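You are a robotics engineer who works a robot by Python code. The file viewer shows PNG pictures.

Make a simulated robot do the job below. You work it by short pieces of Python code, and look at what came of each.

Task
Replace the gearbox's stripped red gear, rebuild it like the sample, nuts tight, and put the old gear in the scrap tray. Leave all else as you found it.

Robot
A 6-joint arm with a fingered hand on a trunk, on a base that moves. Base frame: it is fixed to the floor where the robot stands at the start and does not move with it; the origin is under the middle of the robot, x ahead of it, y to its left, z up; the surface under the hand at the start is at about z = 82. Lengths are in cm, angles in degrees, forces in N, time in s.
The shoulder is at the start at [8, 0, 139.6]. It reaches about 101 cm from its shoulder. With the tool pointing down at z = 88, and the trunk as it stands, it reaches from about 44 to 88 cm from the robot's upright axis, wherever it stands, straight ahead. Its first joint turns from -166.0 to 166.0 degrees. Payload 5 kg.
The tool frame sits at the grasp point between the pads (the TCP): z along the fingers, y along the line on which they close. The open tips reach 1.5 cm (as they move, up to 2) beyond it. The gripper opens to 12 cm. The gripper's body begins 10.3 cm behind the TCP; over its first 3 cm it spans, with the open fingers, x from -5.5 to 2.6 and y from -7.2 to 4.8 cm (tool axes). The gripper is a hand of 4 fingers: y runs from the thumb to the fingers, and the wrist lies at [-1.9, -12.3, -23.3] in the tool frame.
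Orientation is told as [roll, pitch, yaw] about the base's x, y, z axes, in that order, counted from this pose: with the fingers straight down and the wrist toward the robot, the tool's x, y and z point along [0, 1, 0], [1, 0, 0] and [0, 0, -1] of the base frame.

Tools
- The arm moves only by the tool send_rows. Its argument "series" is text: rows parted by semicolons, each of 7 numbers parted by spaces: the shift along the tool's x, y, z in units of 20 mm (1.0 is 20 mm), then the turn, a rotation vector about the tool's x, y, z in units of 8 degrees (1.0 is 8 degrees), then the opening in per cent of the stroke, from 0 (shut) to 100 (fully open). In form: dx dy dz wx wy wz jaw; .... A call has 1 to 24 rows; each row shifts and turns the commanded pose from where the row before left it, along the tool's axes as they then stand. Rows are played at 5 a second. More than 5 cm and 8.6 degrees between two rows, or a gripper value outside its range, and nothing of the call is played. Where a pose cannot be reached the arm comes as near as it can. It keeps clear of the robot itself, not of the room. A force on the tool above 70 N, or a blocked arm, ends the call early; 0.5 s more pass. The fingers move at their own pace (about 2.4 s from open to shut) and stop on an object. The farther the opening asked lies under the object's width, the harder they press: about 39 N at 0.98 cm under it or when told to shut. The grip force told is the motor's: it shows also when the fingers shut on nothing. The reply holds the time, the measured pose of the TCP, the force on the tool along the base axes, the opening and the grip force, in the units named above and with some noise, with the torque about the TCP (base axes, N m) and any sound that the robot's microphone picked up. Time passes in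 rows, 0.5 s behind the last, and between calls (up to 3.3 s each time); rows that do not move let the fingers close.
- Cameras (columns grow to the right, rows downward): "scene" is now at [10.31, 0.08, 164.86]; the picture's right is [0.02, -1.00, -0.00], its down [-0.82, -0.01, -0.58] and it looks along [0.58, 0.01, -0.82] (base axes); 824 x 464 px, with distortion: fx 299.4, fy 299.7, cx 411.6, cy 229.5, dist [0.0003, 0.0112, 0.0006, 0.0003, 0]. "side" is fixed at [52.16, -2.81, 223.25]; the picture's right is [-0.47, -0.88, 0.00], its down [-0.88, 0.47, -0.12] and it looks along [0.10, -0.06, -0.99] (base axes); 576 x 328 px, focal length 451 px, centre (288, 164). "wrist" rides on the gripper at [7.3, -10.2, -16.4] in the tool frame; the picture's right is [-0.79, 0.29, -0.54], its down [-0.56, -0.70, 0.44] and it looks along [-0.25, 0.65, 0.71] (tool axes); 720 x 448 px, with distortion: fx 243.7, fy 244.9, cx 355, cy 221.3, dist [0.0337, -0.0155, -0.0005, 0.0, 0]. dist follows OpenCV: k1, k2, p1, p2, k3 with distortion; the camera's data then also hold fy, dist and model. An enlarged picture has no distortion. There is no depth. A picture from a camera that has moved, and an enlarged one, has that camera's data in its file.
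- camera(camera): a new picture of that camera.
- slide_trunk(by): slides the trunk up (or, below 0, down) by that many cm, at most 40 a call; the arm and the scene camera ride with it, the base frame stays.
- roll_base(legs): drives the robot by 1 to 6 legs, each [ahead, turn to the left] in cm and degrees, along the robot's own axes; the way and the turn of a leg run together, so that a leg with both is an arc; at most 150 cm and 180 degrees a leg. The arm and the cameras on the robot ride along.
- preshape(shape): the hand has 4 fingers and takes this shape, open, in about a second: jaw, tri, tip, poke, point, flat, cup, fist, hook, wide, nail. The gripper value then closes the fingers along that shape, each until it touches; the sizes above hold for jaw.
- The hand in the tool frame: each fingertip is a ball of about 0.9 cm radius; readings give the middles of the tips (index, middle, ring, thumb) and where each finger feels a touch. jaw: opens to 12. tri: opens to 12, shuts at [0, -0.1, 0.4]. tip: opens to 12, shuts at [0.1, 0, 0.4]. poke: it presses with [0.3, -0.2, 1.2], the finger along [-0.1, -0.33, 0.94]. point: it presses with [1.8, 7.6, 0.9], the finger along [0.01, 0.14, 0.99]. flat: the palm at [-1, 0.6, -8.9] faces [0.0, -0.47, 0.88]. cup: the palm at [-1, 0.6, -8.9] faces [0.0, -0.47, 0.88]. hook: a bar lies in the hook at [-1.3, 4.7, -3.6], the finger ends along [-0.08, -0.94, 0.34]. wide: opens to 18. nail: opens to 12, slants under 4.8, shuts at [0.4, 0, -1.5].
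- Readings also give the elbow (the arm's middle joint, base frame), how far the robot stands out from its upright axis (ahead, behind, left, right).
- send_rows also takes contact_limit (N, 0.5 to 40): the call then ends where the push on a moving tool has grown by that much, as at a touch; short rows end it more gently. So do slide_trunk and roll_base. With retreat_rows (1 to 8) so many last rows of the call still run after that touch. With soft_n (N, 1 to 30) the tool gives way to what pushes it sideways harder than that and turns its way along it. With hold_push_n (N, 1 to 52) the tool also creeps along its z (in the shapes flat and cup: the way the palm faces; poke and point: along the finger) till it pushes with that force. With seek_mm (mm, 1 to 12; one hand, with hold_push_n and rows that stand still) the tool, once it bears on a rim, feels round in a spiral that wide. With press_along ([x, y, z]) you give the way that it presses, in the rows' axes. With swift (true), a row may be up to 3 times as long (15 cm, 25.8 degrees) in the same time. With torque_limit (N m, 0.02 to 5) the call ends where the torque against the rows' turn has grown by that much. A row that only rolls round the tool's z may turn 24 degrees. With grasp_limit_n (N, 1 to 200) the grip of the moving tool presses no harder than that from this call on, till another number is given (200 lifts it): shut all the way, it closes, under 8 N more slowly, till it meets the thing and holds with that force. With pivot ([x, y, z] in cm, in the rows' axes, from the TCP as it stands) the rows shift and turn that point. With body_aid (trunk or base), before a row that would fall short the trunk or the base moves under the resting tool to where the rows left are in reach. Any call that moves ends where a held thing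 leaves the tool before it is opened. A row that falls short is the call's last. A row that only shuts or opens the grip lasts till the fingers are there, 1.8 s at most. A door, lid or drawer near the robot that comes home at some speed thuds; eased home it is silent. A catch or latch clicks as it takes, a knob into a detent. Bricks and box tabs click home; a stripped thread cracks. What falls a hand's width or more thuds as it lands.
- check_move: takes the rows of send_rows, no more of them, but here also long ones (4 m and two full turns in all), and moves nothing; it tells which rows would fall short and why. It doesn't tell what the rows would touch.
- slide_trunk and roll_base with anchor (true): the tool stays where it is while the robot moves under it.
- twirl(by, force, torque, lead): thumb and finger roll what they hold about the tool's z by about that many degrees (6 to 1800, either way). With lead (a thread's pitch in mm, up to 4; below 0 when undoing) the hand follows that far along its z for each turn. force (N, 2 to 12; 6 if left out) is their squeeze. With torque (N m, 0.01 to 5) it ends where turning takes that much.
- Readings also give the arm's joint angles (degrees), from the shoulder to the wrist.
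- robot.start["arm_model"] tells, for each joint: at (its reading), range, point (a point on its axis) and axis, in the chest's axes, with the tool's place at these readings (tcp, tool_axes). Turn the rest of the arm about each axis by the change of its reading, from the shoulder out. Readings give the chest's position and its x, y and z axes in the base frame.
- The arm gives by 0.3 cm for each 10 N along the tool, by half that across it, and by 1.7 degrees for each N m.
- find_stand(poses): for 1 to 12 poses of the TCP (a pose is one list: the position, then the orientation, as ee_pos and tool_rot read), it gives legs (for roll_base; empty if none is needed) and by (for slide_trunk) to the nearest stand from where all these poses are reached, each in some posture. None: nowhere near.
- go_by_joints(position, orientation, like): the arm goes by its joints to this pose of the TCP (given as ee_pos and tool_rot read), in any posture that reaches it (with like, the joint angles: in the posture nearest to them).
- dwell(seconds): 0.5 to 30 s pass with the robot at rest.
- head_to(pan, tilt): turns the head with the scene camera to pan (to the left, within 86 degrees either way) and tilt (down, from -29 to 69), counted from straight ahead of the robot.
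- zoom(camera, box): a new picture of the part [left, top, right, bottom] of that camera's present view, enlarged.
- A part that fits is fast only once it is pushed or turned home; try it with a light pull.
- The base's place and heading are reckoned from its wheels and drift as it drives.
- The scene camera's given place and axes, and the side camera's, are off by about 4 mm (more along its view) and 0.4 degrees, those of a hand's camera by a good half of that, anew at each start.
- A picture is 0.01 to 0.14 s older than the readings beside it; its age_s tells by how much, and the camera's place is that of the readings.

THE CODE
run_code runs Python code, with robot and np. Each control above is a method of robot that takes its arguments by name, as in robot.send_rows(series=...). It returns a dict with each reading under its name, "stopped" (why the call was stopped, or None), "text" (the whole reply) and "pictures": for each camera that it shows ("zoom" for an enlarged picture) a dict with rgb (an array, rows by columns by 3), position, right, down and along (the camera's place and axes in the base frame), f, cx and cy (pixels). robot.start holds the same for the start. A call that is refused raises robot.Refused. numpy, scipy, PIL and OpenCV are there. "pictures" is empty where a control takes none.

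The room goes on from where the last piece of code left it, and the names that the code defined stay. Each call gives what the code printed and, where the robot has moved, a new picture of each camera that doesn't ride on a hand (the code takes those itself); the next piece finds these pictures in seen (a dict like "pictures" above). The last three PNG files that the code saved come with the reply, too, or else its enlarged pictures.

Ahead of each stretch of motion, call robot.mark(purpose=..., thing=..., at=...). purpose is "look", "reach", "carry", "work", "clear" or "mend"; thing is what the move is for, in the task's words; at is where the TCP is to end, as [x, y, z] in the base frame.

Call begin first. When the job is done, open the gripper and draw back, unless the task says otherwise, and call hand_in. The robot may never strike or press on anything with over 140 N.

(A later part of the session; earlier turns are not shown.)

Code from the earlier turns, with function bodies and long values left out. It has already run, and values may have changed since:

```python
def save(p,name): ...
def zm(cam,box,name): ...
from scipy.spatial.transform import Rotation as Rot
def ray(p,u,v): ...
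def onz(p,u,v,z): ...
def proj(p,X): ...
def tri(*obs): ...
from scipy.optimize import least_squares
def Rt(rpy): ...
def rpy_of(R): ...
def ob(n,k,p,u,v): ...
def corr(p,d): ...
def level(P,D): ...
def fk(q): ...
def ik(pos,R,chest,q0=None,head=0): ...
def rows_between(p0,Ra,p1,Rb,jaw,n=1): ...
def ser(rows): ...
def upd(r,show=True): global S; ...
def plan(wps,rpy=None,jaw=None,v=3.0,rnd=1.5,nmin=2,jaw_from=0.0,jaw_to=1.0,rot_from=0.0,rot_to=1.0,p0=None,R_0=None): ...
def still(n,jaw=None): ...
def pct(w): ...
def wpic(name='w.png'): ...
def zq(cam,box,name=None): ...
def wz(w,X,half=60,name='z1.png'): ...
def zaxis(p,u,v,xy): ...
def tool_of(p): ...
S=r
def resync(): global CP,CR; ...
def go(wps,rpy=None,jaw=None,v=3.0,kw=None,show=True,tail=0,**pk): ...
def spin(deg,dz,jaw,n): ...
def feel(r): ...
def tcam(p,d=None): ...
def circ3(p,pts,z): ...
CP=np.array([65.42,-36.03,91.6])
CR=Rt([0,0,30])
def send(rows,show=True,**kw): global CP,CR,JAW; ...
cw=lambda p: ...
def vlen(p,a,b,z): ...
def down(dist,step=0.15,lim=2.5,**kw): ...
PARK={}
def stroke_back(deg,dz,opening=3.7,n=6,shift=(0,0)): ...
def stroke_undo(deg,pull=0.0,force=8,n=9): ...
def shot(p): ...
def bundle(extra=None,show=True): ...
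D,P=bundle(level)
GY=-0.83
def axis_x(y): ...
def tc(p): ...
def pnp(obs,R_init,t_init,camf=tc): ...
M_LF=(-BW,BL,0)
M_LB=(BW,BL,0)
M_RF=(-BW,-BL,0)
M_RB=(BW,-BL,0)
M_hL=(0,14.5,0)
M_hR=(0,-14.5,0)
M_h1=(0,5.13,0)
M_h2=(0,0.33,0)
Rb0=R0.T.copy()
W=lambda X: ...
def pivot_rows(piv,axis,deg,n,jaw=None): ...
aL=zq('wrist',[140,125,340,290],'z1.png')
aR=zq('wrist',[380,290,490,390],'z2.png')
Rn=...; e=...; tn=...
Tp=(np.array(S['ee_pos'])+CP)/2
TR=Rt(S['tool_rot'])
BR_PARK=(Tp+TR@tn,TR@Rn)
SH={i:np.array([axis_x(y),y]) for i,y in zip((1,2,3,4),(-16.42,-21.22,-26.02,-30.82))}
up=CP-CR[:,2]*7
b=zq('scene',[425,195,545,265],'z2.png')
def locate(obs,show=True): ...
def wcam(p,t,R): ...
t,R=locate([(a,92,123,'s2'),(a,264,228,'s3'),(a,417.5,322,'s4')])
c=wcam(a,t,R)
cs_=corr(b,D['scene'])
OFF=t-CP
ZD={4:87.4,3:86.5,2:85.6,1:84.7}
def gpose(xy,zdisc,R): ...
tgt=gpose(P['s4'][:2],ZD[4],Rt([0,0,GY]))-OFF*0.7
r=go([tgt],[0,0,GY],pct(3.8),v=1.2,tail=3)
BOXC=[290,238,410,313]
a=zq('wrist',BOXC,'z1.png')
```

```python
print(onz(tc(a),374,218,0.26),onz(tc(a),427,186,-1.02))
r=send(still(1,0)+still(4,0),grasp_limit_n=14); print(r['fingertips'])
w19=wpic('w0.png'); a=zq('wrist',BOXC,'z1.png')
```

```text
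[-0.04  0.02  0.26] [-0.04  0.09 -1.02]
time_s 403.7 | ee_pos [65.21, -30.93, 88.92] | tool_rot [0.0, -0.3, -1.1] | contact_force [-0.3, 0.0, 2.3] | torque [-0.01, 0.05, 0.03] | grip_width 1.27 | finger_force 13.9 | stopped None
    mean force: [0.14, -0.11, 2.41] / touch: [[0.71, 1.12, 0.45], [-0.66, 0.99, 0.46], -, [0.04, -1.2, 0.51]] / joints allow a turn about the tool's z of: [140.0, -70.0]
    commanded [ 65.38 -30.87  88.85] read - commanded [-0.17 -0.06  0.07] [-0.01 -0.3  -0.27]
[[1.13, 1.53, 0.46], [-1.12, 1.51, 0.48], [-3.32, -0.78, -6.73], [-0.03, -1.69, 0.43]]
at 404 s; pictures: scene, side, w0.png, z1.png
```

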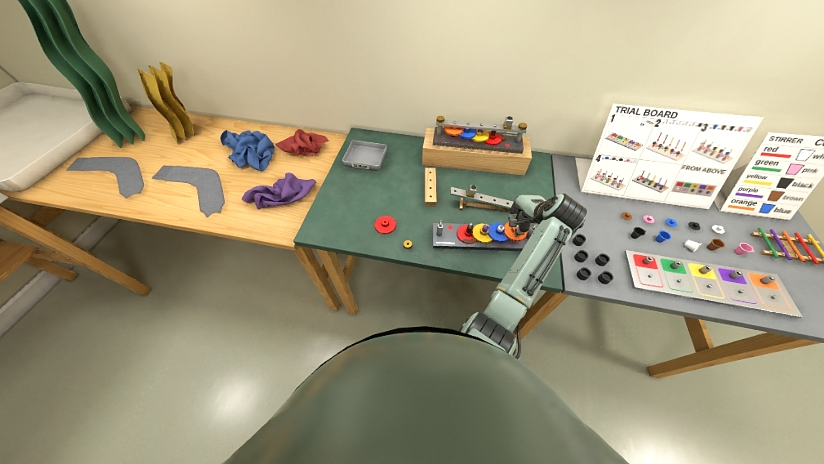

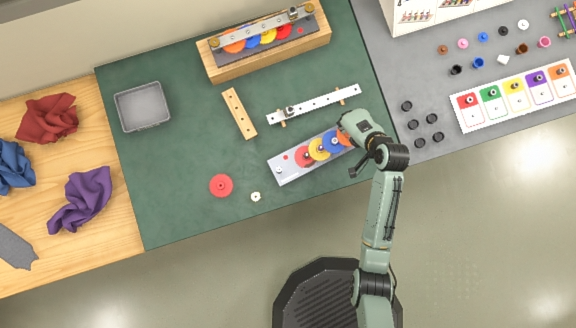

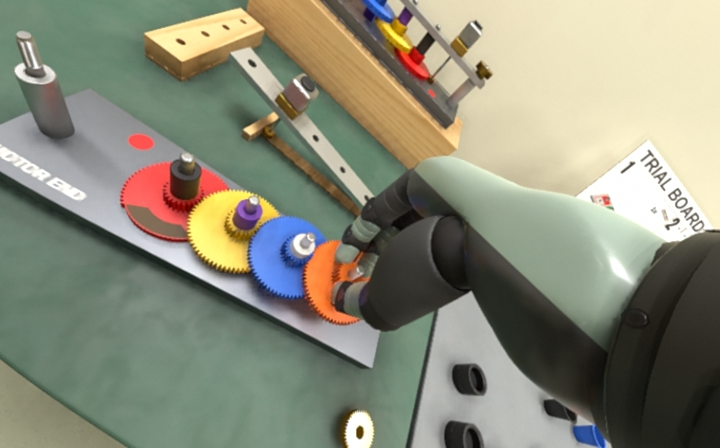

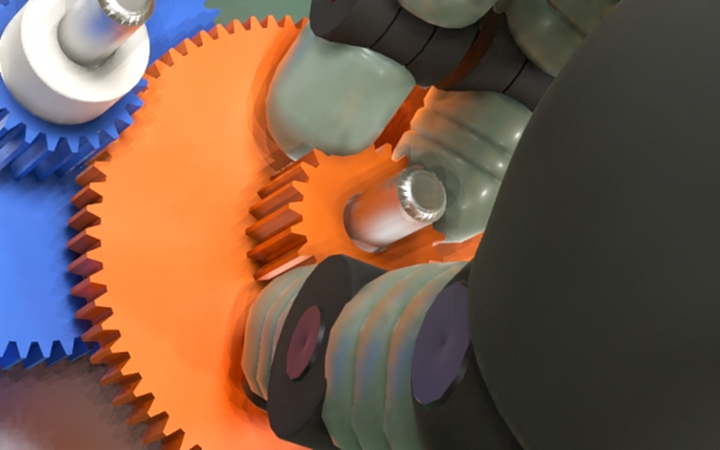

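```python
REF={4:dict(cp=CP.copy(),read=list(S['ee_pos']),full=w19,C=a,A=zq('wrist',[170,140,330,265]))}
robot.mark(purpose='carry',thing='orange gear',at=[79,4,84.2])
r=send([np.r_[0,0,-0.1,0,0,0,0]]*6+still(3,0),contact_limit=8)
w20=wpic('w0.png'); a=zq('wrist',BOXC,'z1.png')
```

```text
time_s 405.7 | ee_pos [65.25, -30.77, 89.91] | tool_rot [0.0, -0.2, -1.1] | contact_force [0.0, -0.6, -0.3] | torque [0.01, -0.01, 0.02] | grip_width 1.16 | finger_force 13.7 | stopped None
    mean force: [-0.03, 0.05, -0.4] / touch: [[0.78, 0.92, 0.51], [-0.81, 0.98, 0.55], -, [-0.02, -0.97, 0.37]] / joints allow a turn about the tool's z of: [140.0, -70.0]
    commanded [ 65.38 -30.87  90.05] read - commanded [-0.13  0.1  -0.14] [-0.   -0.2  -0.27]
at 406 s; pictures: scene, side, w0.png, z1.png
```

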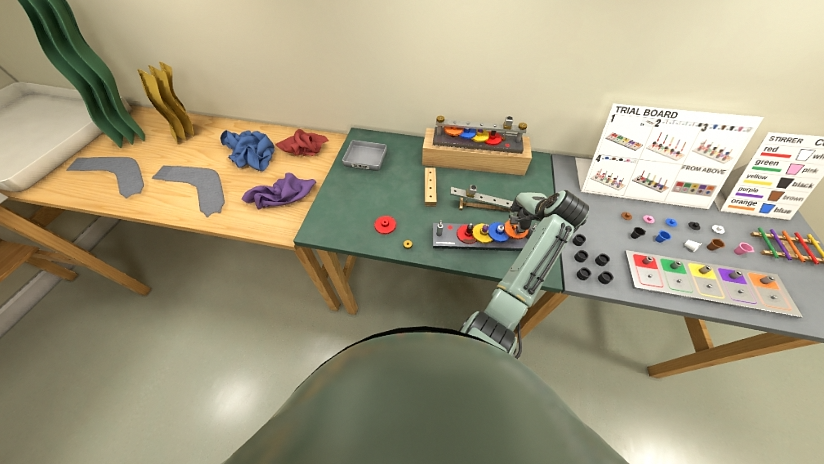

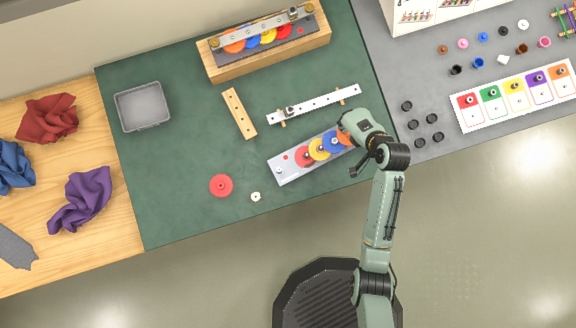

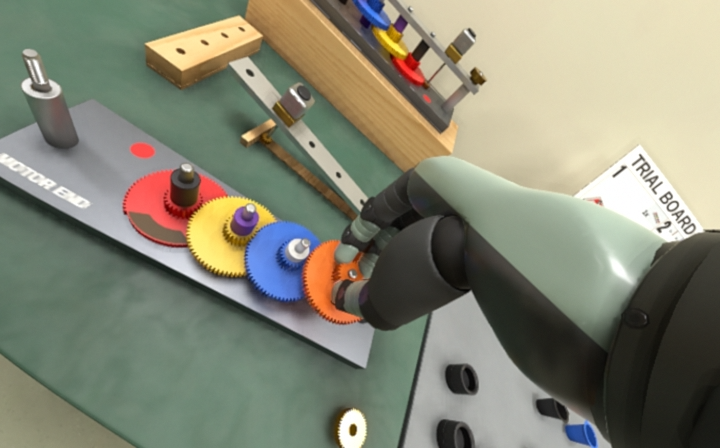

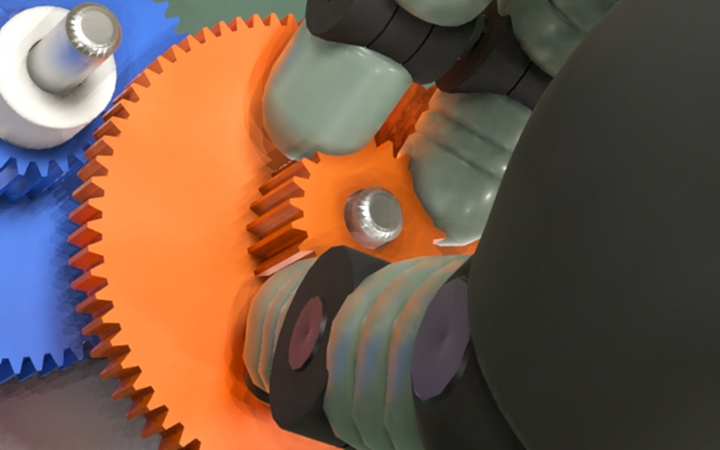

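```python
r=go([[CP[0],CP[1],92.9]],v=0.5,tail=2,kw=dict(contact_limit=6))
b=zq('scene',[470,200,550,260],'z2.png'); a=zq('wrist',BOXC,'z1.png'); REF[4]['held']=a
```

```text
time_s 408.1 | ee_pos [65.15, -30.83, 92.86] | tool_rot [0.0, -0.2, -1.1] | contact_force [-0.2, 0.5, 0.2] | torque [0.0, 0.02, 0.03] | grip_width 0.99 | finger_force 14.2 | stopped None
    mean force: [-0.46, 0.19, 0.08] / touch: [[0.8, 0.95, 0.49], [-0.79, 0.98, 0.53], -, [0.02, -0.94, 0.37]] / joints allow a turn about the tool's z of: [150.0, -80.0]
    commanded [ 65.38 -30.87  92.9 ] read - commanded [-0.23  0.04 -0.04] [-0.   -0.2  -0.27]
at 408 s; pictures: scene, side, z2.png, z1.png
```

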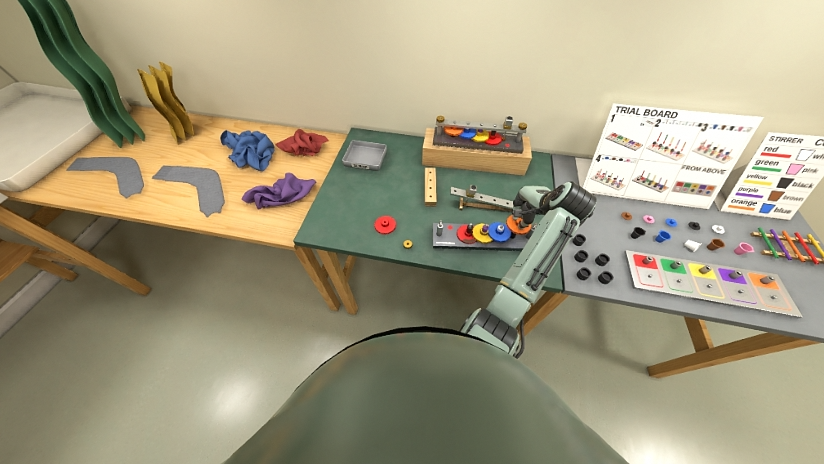

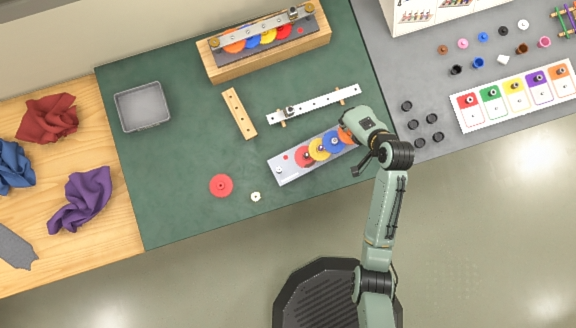

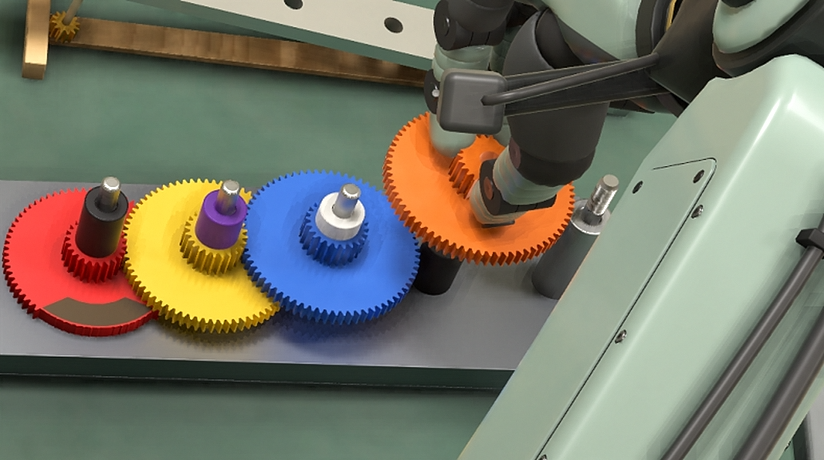

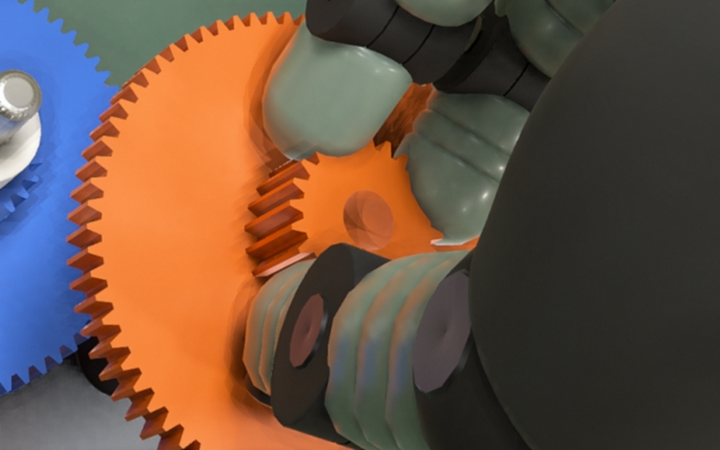

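```python
SPOT={4:np.array([79.5,13.0]),3:np.array([79.3,3.6]),2:np.array([70.5,1.2]),1:np.array([69.5,20.5])}
robot.mark(purpose='carry',thing='orange gear',at=[*SPOT[4],84.2])
r=go([[CP[0],CP[1],95.5],[70,-16,95.5],[*SPOT[4],93],[*SPOT[4],85.0]],v=3.5,rnd=4)
r=down(1.3,0.13,2.0); print(r['fingertips'])
PARK[4]=CP.copy()
w21=wpic('w0.png'); a=zq('wrist',BOXC,'z1.png')
```

```text
time_s 413.2 | ee_pos [79.46, 12.88, 84.97] | tool_rot [0.0, -0.2, -1.1] | contact_force [0.3, 0.5, -0.8] | torque [-0.03, 0.01, -0.01] | grip_width 1.1 | finger_force 14.1 | stopped None
    touch: [[0.77, 0.85, 0.52], [-0.83, 1.09, 0.42], -, [0.0, -1.02, 0.48]] / joints allow a turn about the tool's z of: [60.0, -60.0]
    commanded [79.5 13.  85. ] read - commanded [-0.04 -0.12 -0.03] [-0.   -0.2  -0.27]
time_s 415.4 | ee_pos [79.6, 12.91, 84.26] | tool_rot [0.0, -0.2, -1.1] | contact_force [0.3, 0.2, -0.2] | torque [-0.01, 0.0, -0.01] | grip_width 1.1 | finger_force 14.0 | stopped stopped in row 8: the force on the tool changed by as much as was asked; the commanded pose now lies on the row's line, as far along as the tool got
    touch: [[0.84, 0.87, 0.54], [-0.81, 0.94, 0.45], -, [0.1, -1.04, 0.45]] / joints allow a turn about the tool's z of: [60.0, -60.0] / stopped in row 8: the force on the tool changed by as much as was asked; the commanded pose now lies on the row's line, as far along as the tool got
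    commanded [79.5  13.   84.26] read - commanded [ 0.1  -0.09  0.  ] [-0.   -0.2  -0.27]
[[1.19, 1.41, 0.5], [-1.14, 1.52, 0.49], [-3.23, -0.53, -7.79], [-0.03, -1.69, 0.43]]
at 415 s; pictures: scene, side, w0.png, z1.png
```

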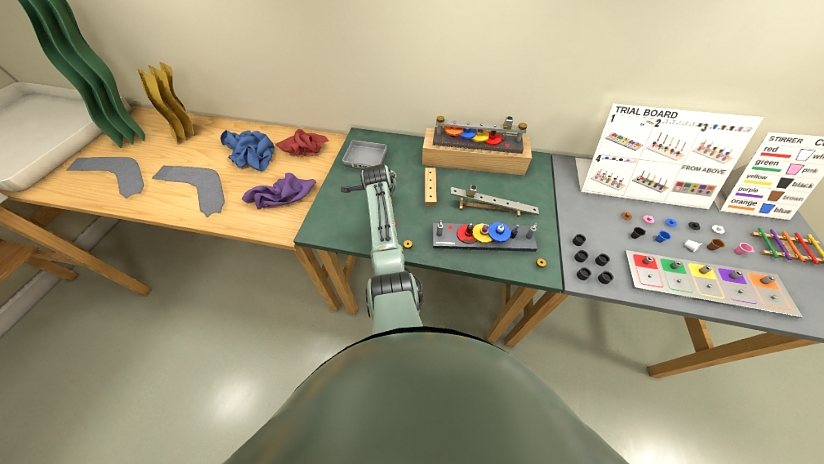

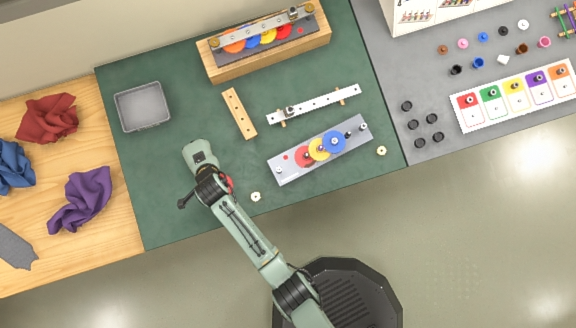

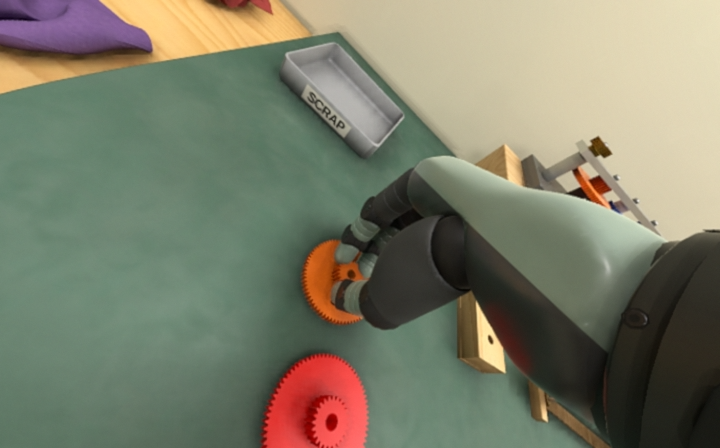

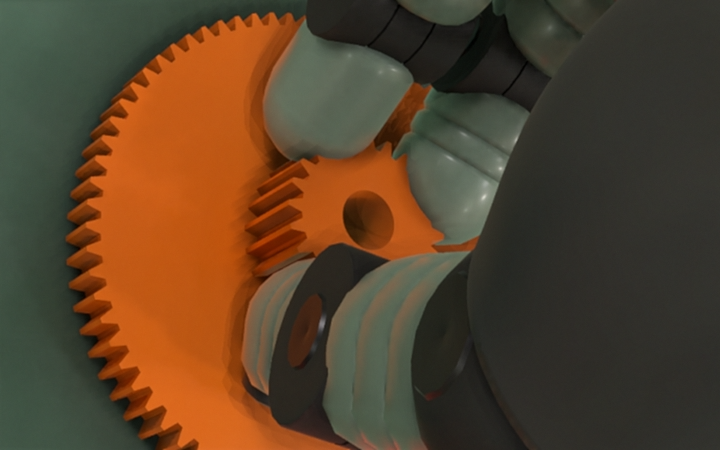

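```python
b=zq('scene',[470,200,550,260],'z2.png')
robot.mark(purpose='clear',thing='orange gear',at=[*SPOT[4],88])
send(still(1,pct(3.8)),show=False); PIC={4:zq('wrist',BOXC,'z3.png')}
robot.mark(purpose='reach',thing='blue gear with its white sleeve',at=[*SH[3],88.0])
tgt=gpose(P['s3'][:2],ZD[3],Rt([0,0,GY]))-np.array([-0.13,0.08,0.0])
r=go([[*SPOT[4],93],[70,-14,95.5],[tgt[0],tgt[1],95.0],[tgt[0],tgt[1],92.0]],[0,0,GY],v=3.8,rnd=4,tail=0)
w22=wpic('w0.png'); a=zq('wrist',[230,190,410,320],'z1.png')
```

```text
time_s 421.7 | ee_pos [65.55, -26.06, 92.0] | tool_rot [0.1, -0.2, -1.1] | contact_force [-0.5, -0.7, -0.3] | torque [-0.02, -0.01, -0.04] | grip_width 3.91 | finger_force 0.0 | stopped None
    joints allow a turn about the tool's z of: [160.0, -90.0]
    commanded [ 65.45 -26.05  92.  ] read - commanded [ 0.1  -0.01 -0.  ] [ 0.1  -0.2  -0.27]
at 422 s; pictures: scene, side, z3.png, w0.png, z1.png
```

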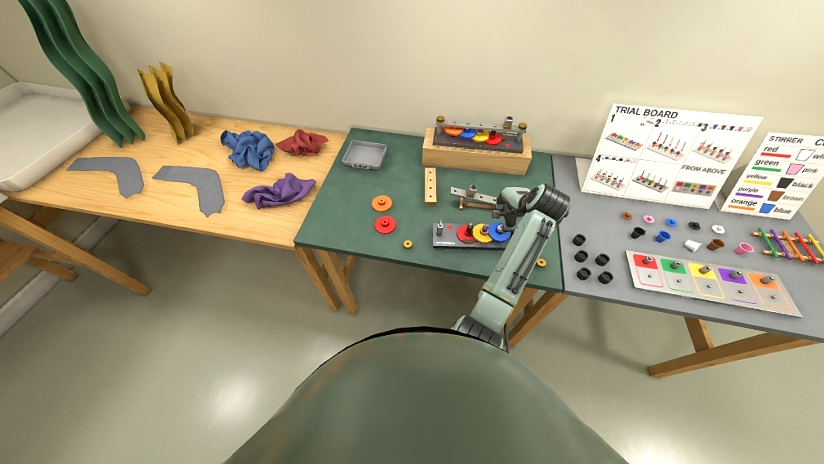

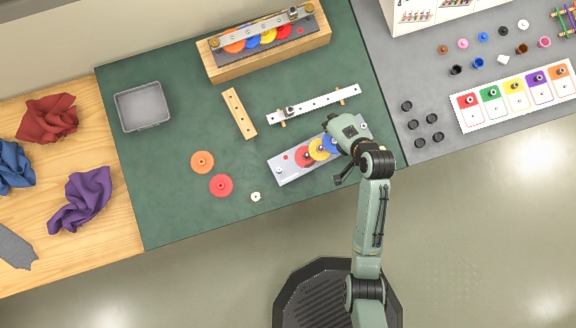

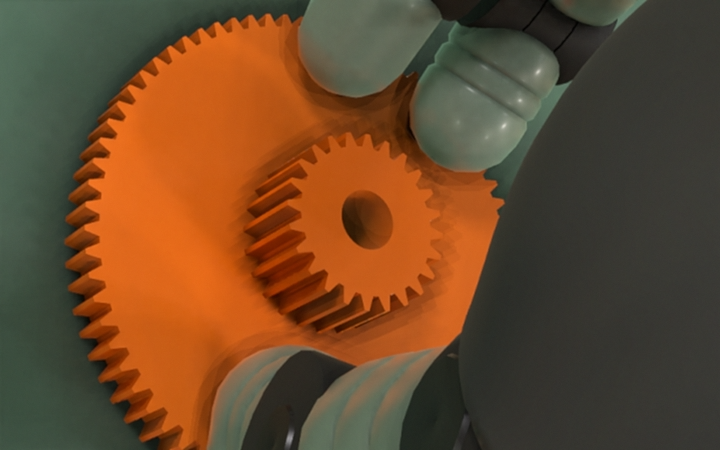

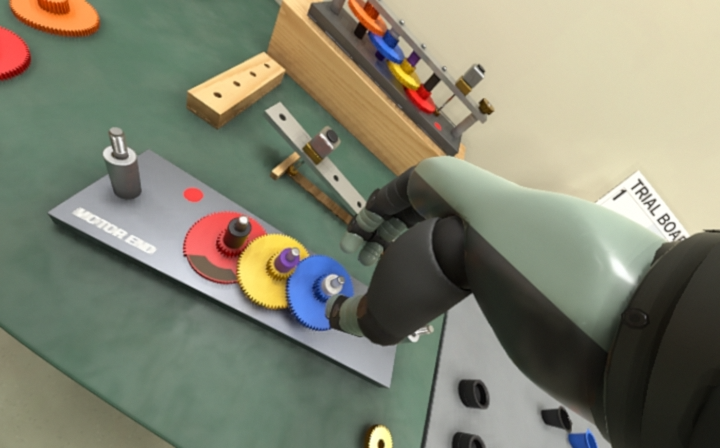

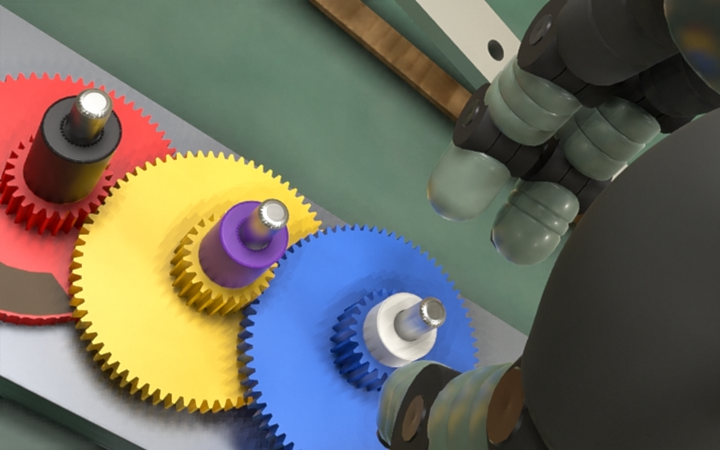

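```python
print('neutral',onz(tc(PIC[4]),367.5,220,0.26))
NEUT=np.array([0.0,-0.03,0])
def gpose(xy,zdisc,R):
    return np.r_[xy,zdisc+1.53]-R@NEUT
t,R=locate([(a,94,102,'s1'),(a,275,214,'s2'),(a,434,311,'s3')])
OFF=t-CP
tgt=gpose(P['s3'][:2],ZD[3],Rt([0,0,GY]))-OFF
r=go([tgt],[0,0,GY],pct(3.8),v=1.2,tail=3)
a0=zq('wrist',BOXC,'z1.png')
```

```text
neutral [ 0.05 -0.07  0.26]
located [ 65.47 -26.01  91.95] [ 0.15 -0.19 -0.98] minus commanded [ 0.01  0.04 -0.05] res [0.02 0.03 0.02]
time_s 423.3 | ee_pos [65.37, -26.15, 87.97] | tool_rot [0.0, -0.3, -1.1] | contact_force [-0.5, -0.2, -0.1] | torque [0.02, 0.0, 0.01] | grip_width 3.91 | finger_force 0.0 | stopped None
    mean force: [0.33, 0.02, 0.03] / joints allow a turn about the tool's z of: [150.0, -80.0]
    commanded [ 65.5  -26.06  88.08] read - commanded [-0.13 -0.09 -0.11] [-0.01 -0.3  -0.27]
at 423 s; pictures: scene, side, z1.png
```

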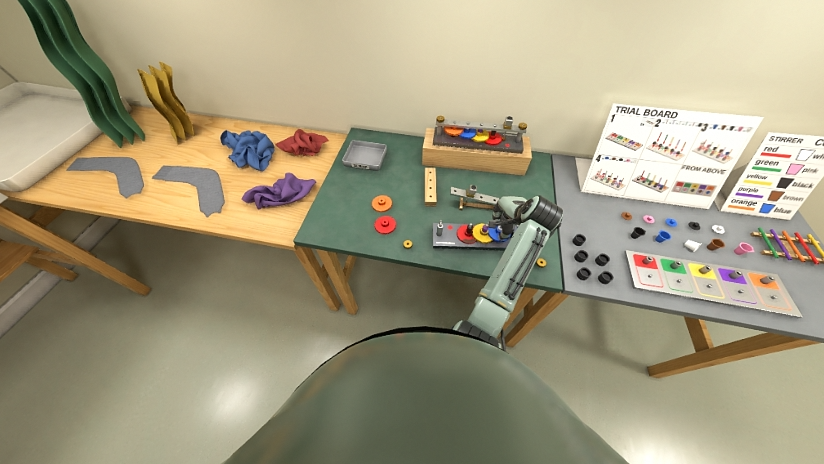

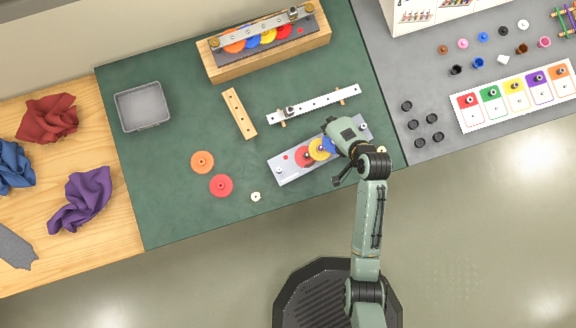

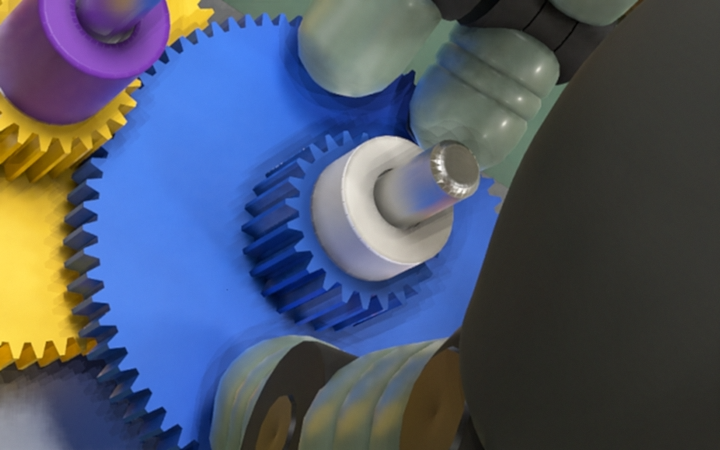

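```python
r=send(still(1,0)+still(3,0),grasp_limit_n=12); print(r['fingertips'])
a=zq('wrist',BOXC,'z1.png')
REF[3]=dict(cp=CP.copy(),read=list(S['ee_pos']),C=a)
robot.mark(purpose='carry',thing='blue gear with its white sleeve',at=[*SPOT[3],84.2])
r=go([[CP[0],CP[1],90.2]],v=0.4,tail=2,kw=dict(contact_limit=6))
a=zq('wrist',BOXC,'z2.png')
```

```text
time_s 425.7 | ee_pos [65.4, -26.14, 87.98] | tool_rot [0.0, -0.3, -1.1] | contact_force [0.5, 0.4, 0.2] | torque [-0.03, -0.04, -0.02] | grip_width 1.38 | finger_force 8.6 | stopped None
    mean force: [0.64, 0.09, 0.28] / touch: [[0.8, 0.8, 0.48], [-0.68, 0.93, 0.41], -, [0.04, -1.04, 0.29]] / joints allow a turn about the tool's z of: [150.0, -80.0]
    commanded [ 65.5  -26.06  88.08] read - commanded [-0.1  -0.08 -0.1 ] [-0.01 -0.3  -0.27]
[[1.18, 1.32, 0.57], [-1.12, 1.47, 0.49], [-3.3, -0.72, -7.6], [0.02, -1.88, 0.27]]
time_s 427.9 | ee_pos [65.32, -26.04, 90.11] | tool_rot [0.0, -0.3, -1.1] | contact_force [1.0, 0.7, -0.5] | torque [-0.05, -0.04, 0.02] | grip_width 1.33 | finger_force 8.1 | stopped None
    mean force: [0.38, -0.08, -0.5] / touch: [[0.63, 0.81, 0.43], [-0.66, 0.89, 0.36], -, [0.11, -1.06, 0.37]] / joints allow a turn about the tool's z of: [150.0, -90.0]
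    commanded [ 65.5  -26.06  90.2 ] read - commanded [-0.18  0.02 -0.09] [-0.01 -0.3  -0.27]
at 428 s; pictures: scene, side, z1.png, z2.png
```

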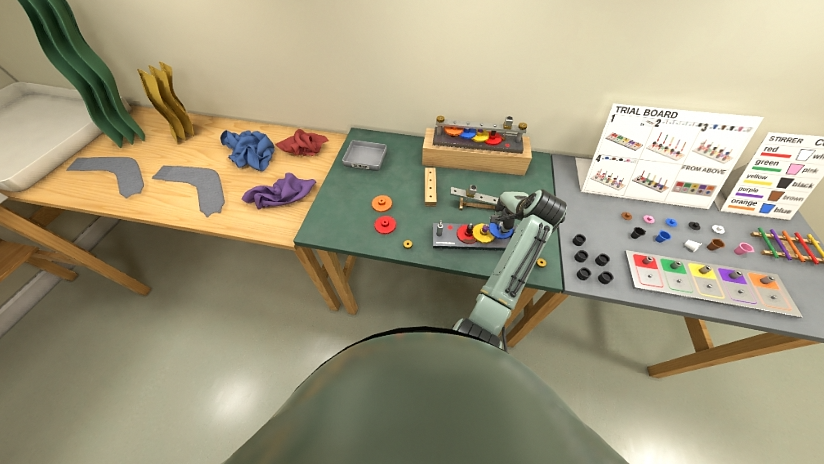

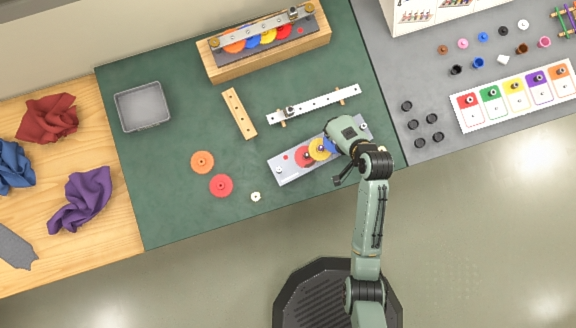

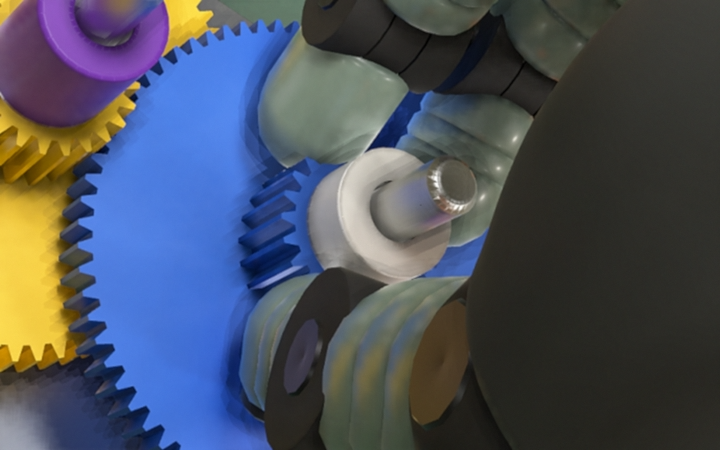

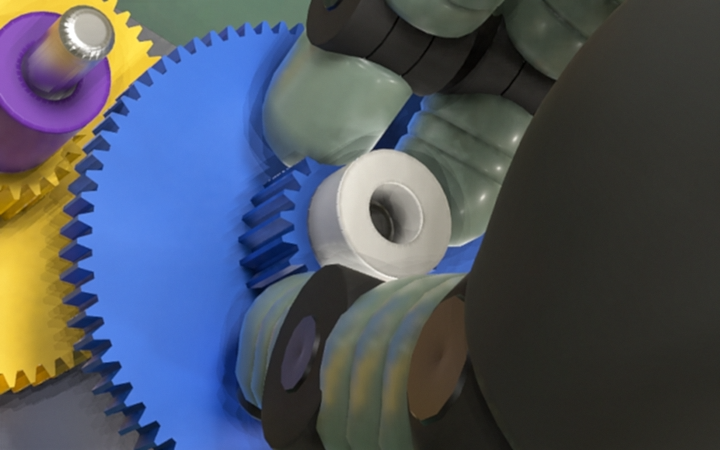

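```python
r=go([[CP[0],CP[1],93.0]],v=0.5,tail=1,kw=dict(contact_limit=6))
a=zq('wrist',BOXC,'z1.png'); REF[3]['held']=a; b=zq('scene',[465,200,545,260],'z2.png')
```

```text
time_s 430.1 | ee_pos [65.52, -26.03, 93.09] | tool_rot [0.0, -0.3, -1.1] | contact_force [-0.5, -0.6, -0.3] | torque [-0.05, 0.02, 0.0] | grip_width 1.33 | finger_force 7.9 | stopped None
    touch: [[0.74, 0.85, 0.56], [-0.66, 0.96, 0.37], -, [0.09, -1.24, 0.26]] / joints allow a turn about the tool's z of: [130.0, -90.0]
    commanded [ 65.5  -26.06  93.  ] read - commanded [0.02 0.03 0.09] [-0.01 -0.3  -0.27]
at 430 s; pictures: scene, side, z1.png, z2.png
```

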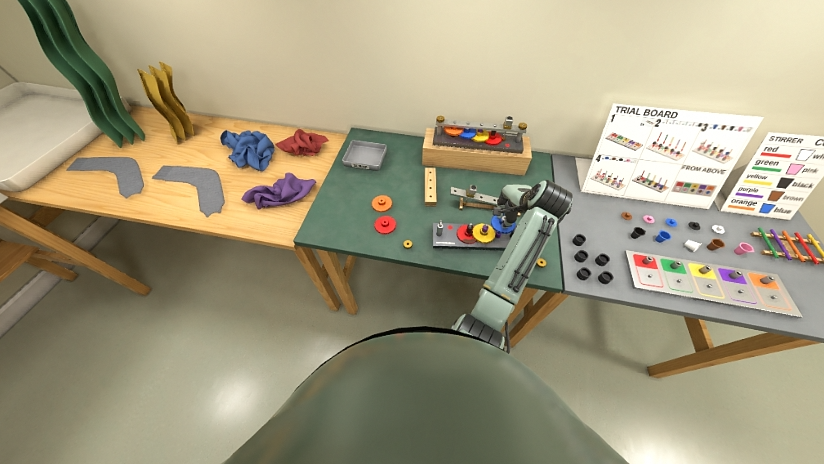

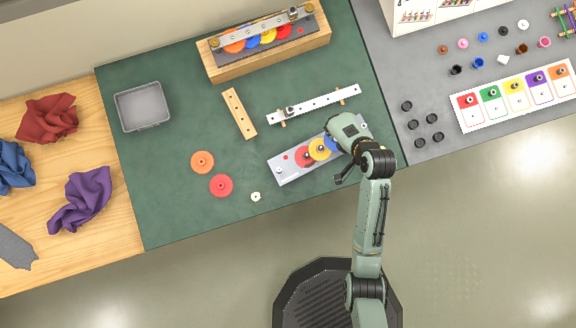

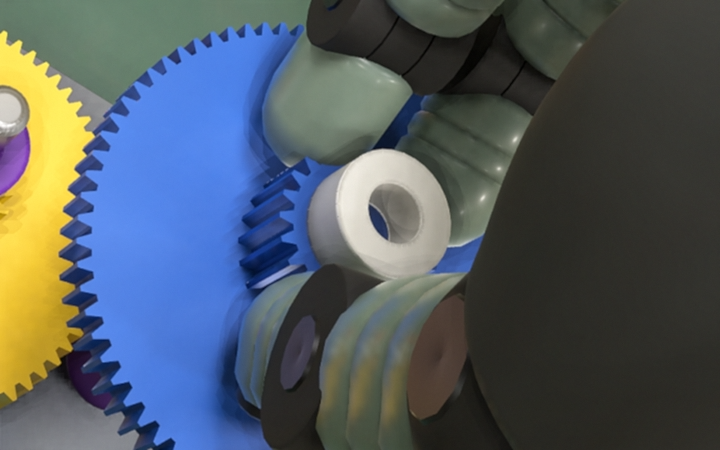

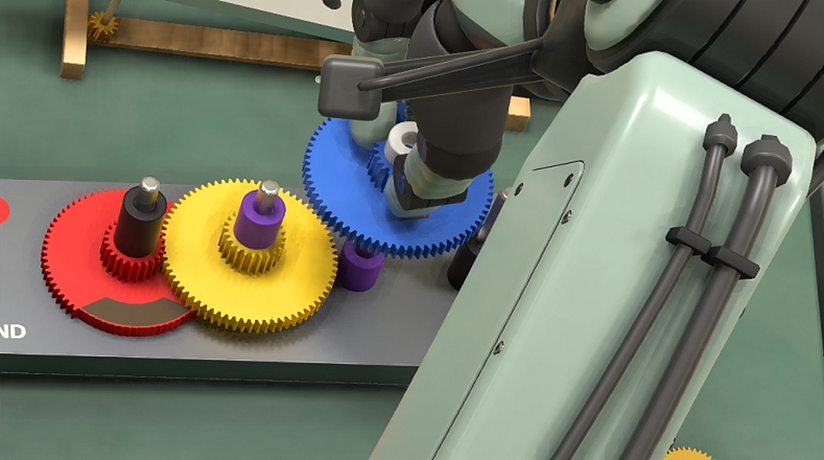

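```python
r=go([[CP[0],CP[1],95.2],[70,-13,95.2],[*SPOT[3],94],[*SPOT[3],85.0]],v=3.0,rnd=4)
r=down(1.3,0.11,1.8); print(r['fingertips'])
PARK[3]=CP.copy()
a=zq('wrist',BOXC,'z1.png'); b=zq('scene',[465,200,545,260],'z2.png')
```

```text
time_s 434.6 | ee_pos [79.29, 3.59, 85.0] | tool_rot [0.0, -0.2, -1.1] | contact_force [0.1, 0.1, -0.5] | torque [-0.02, 0.0, -0.02] | grip_width 1.32 | finger_force 12.0 | stopped None
    touch: [[0.73, 0.8, 0.54], [-0.83, 0.92, 0.4], -, [0.01, -1.07, 0.38]] / joints allow a turn about the tool's z of: [70.0, -60.0]
    commanded [79.3  3.6 85. ] read - commanded [-0.01 -0.01 -0.  ] [-0.   -0.2  -0.27]
time_s 437.1 | ee_pos [79.45, 3.57, 84.21] | tool_rot [0.0, -0.3, -1.1] | contact_force [1.3, -0.4, 0.7] | torque [0.0, -0.04, -0.01] | grip_width 1.46 | finger_force 12.2 | stopped stopped in row 10: the force on the tool changed by as much as was asked; the commanded pose now lies on the row's line, as far along as the tool got
    touch: [[0.7, 0.9, 0.46], [-0.8, 0.89, 0.39], -, [-0.06, -1.1, 0.32]] / joints allow a turn about the tool's z of: [70.0, -60.0] / stopped in row 10: the force on the tool changed by as much as was asked; the commanded pose now lies on the row's line, as far along as the tool got
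    commanded [79.3   3.6  84.21] read - commanded [ 0.15 -0.03  0.  ] [-0.01 -0.3  -0.27]
[[1.16, 1.35, 0.48], [-1.29, 1.51, 0.44], [-3.32, -0.41, -7.75], [-0.05, -1.8, 0.34]]
at 437 s; pictures: scene, side, z1.png, z2.png
```

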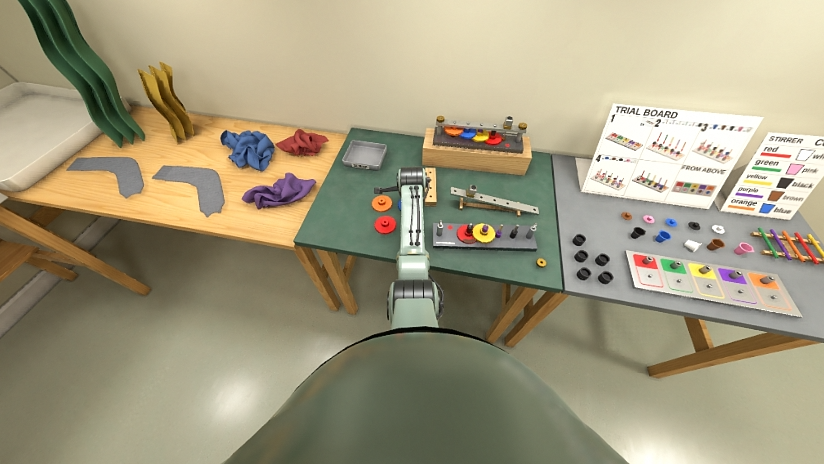

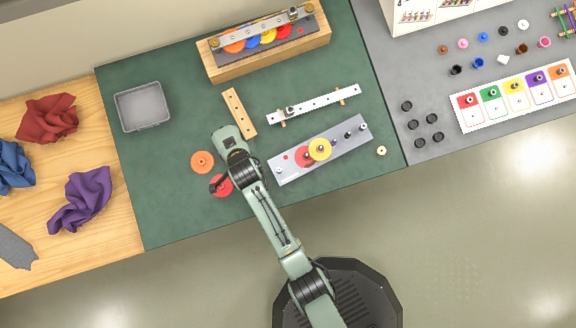

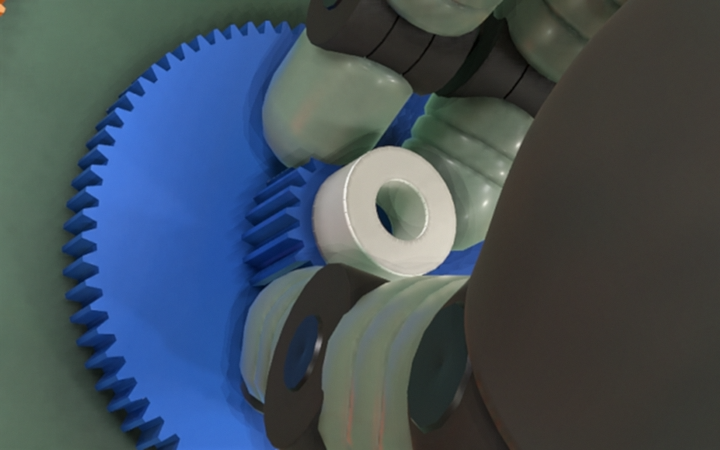

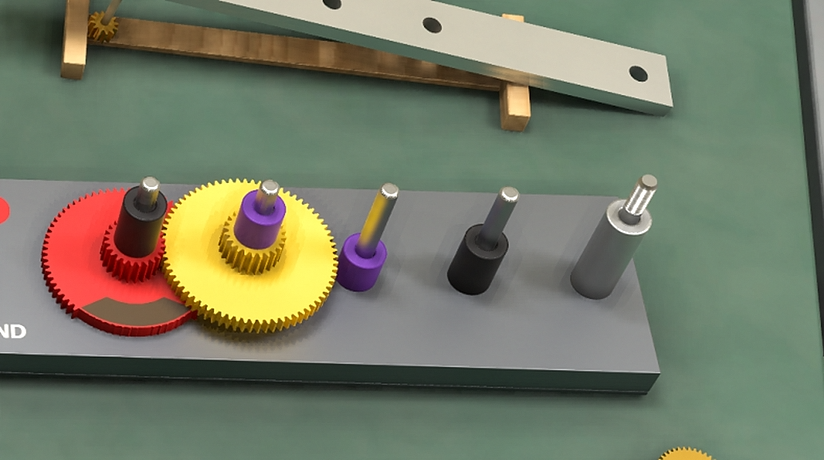

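```python
robot.mark(purpose='clear',thing='blue gear with its white sleeve',at=[*SPOT[3],88])
send(still(1,pct(3.8)),show=False); PIC[3]=zq('wrist',BOXC,'z3.png')
robot.mark(purpose='reach',thing='yellow gear with its purple sleeve',at=[*SH[2],87.1])
tgt=gpose(P['s2'][:2],ZD[2],Rt([0,0,GY]))-np.array([-0.02,0.04,0.0])
r=go([[*SPOT[3],94],[70,-12,95.0],[tgt[0],tgt[1],94.5],[tgt[0],tgt[1],91.5]],[0,0,GY],v=3.5,rnd=4,tail=0)
w22=wpic('w0.png'); a=zq('wrist',[230,190,410,320],'z1.png'); a2=zq('wrist',[105,130,225,260],'z2.png')
```

```text
time_s 442.5 | ee_pos [65.4, -21.53, 91.56] | tool_rot [0.0, -0.3, -1.1] | contact_force [0.8, -0.3, -0.8] | torque [0.02, 0.0, 0.01] | grip_width 3.72 | finger_force 0.2 | stopped None
    joints allow a turn about the tool's z of: [120.0, -110.0]
    commanded [ 65.61 -21.26  91.5 ] read - commanded [-0.21 -0.27  0.06] [-0.01 -0.3  -0.27]
at 443 s; pictures: scene, side, w0.png, z1.png, z2.png
```

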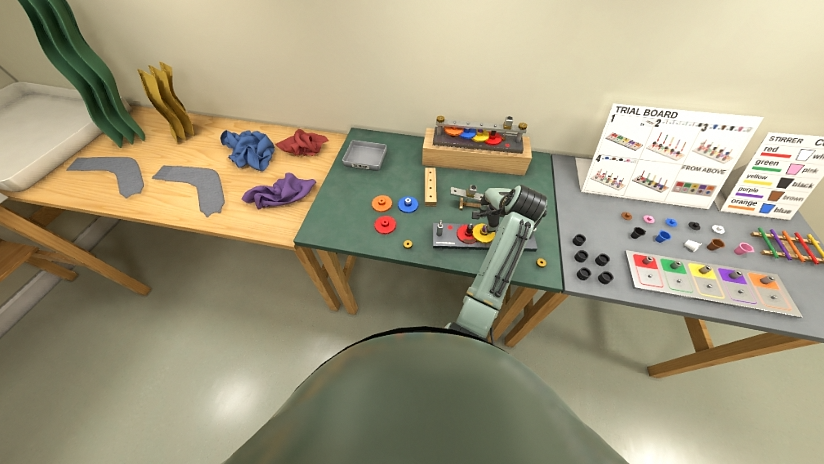

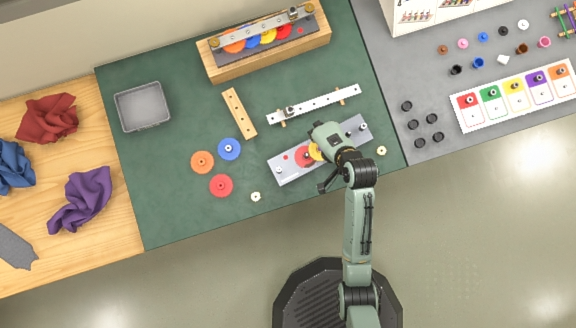

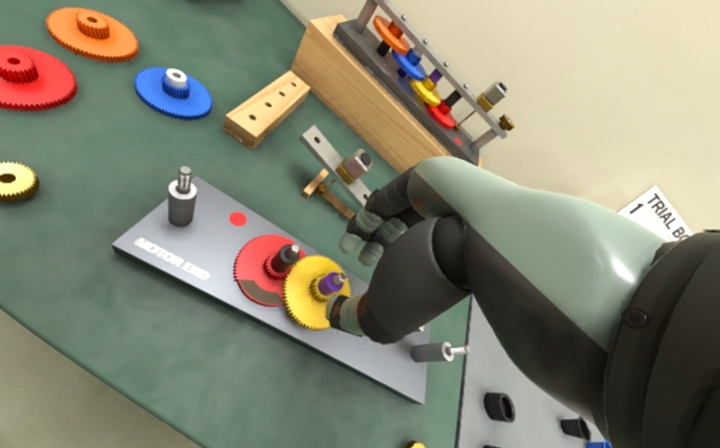

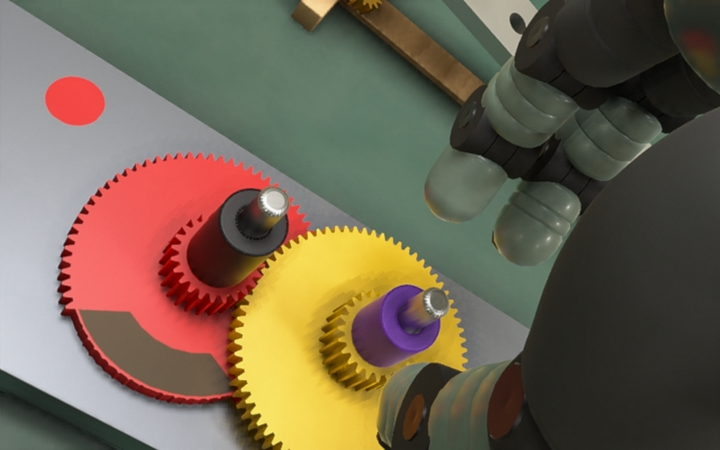

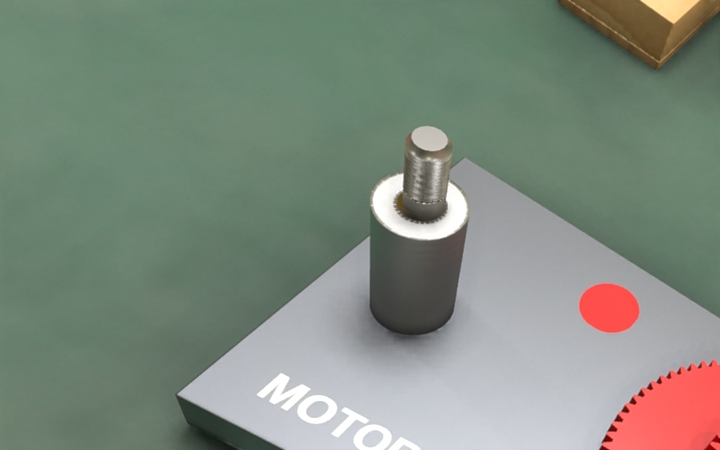

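```python
NEUT=np.array([0.03,-0.10,0])
t,R=locate([(a,275,201,'s1'),(a,436,302,'s2'),(a2,429.5,139,'studL'),(a2,176.5,395,'baseFL'),(a2,465,158,'baseBL')])
OFF=t-CP
tgt=gpose(P['s2'][:2],ZD[2],Rt([0,0,GY]))-OFF
r=go([tgt],[0,0,GY],pct(3.8),v=1.2,tail=3)
a0=zq('wrist',BOXC,'z1.png')
```

```text
located [ 65.52 -21.42  91.5 ] [ 0.05 -0.19 -1.06] minus commanded [-0.1  -0.16  0.  ] res [0.02 0.01 0.02 0.02 0.03]
time_s 444.4 | ee_pos [65.71, -21.02, 87.21] | tool_rot [0.0, -0.2, -1.1] | contact_force [-0.6, -0.3, 0.1] | torque [-0.03, -0.02, -0.01] | grip_width 3.72 | finger_force 0.0 | stopped None
    mean force: [-0.12, -0.42, 0.28] / joints allow a turn about the tool's z of: [150.0, -90.0]
    commanded [ 65.76 -21.1   87.13] read - commanded [-0.05  0.08  0.08] [-0.   -0.2  -0.27]
at 444 s; pictures: scene, side, z1.png
```

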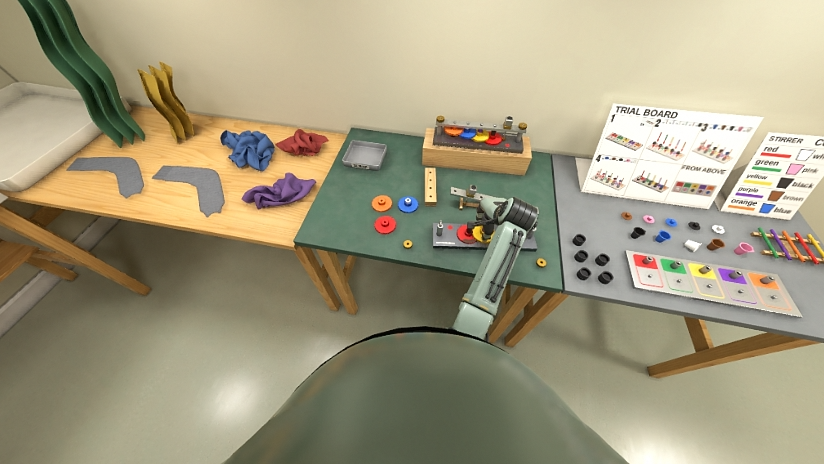

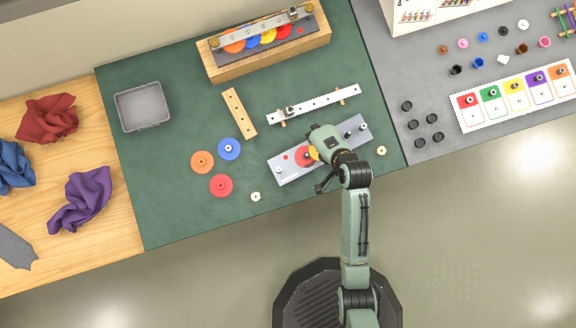

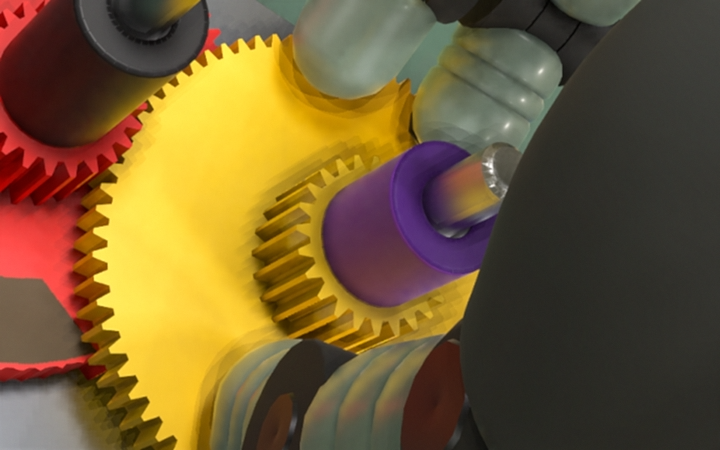

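```python
r=send([np.r_[-0.17/2,-0.03/2,0,0,0,0,pct(3.3)]]+still(1,pct(3.3)),show=False)
a0=zq('wrist',BOXC,'z0.png')
r=send(still(1,0)+still(3,0),grasp_limit_n=12); print(r['fingertips'])
a=zq('wrist',BOXC,'z1.png')
REF[2]=dict(cp=CP.copy(),read=list(S['ee_pos']),C=a)
robot.mark(purpose='carry',thing='yellow gear with its purple sleeve',at=[*SPOT[2],84.2])
r=go([[CP[0],CP[1],89.6]],v=0.4,tail=2,kw=dict(contact_limit=6))
a=zq('wrist',BOXC,'z2.png')
```

```text
time_s 447.0 | ee_pos [65.8, -21.26, 87.19] | tool_rot [0.0, -0.2, -1.0] | contact_force [0.4, -1.0, 0.0] | torque [-0.02, 0.01, -0.01] | grip_width 1.28 | finger_force 11.2 | stopped None
    mean force: [-0.13, -0.32, 0.49] / touch: [[0.81, 0.76, 0.48], [-0.64, 0.93, 0.51], -, [-0.02, -1.18, 0.44]] / joints allow a turn about the tool's z of: [150.0, -90.0]
    commanded [ 65.73 -21.27  87.13] read - commanded [0.07 0.01 0.06] [-0.   -0.2  -0.17]
[[1.13, 1.31, 0.44], [-1.09, 1.3, 0.49], [-3.31, -0.78, -6.97], [-0.01, -1.95, 0.21]]
time_s 449.6 | ee_pos [65.68, -21.36, 89.65] | tool_rot [0.0, -0.2, -1.0] | contact_force [0.6, -1.3, -1.2] | torque [-0.01, 0.0, -0.01] | grip_width 1.34 | finger_force 12.0 | stopped None
    mean force: [0.04, 0.58, -0.61] / touch: [[0.64, 0.81, 0.55], [-0.65, 0.89, 0.47], -, [0.0, -1.18, 0.33]] / joints allow a turn about the tool's z of: [160.0, -100.0]
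    commanded [ 65.73 -21.27  89.6 ] read - commanded [-0.05 -0.09  0.05] [-0.   -0.2  -0.17]
at 450 s; pictures: scene, side, z0.png, z1.png, z2.png
```

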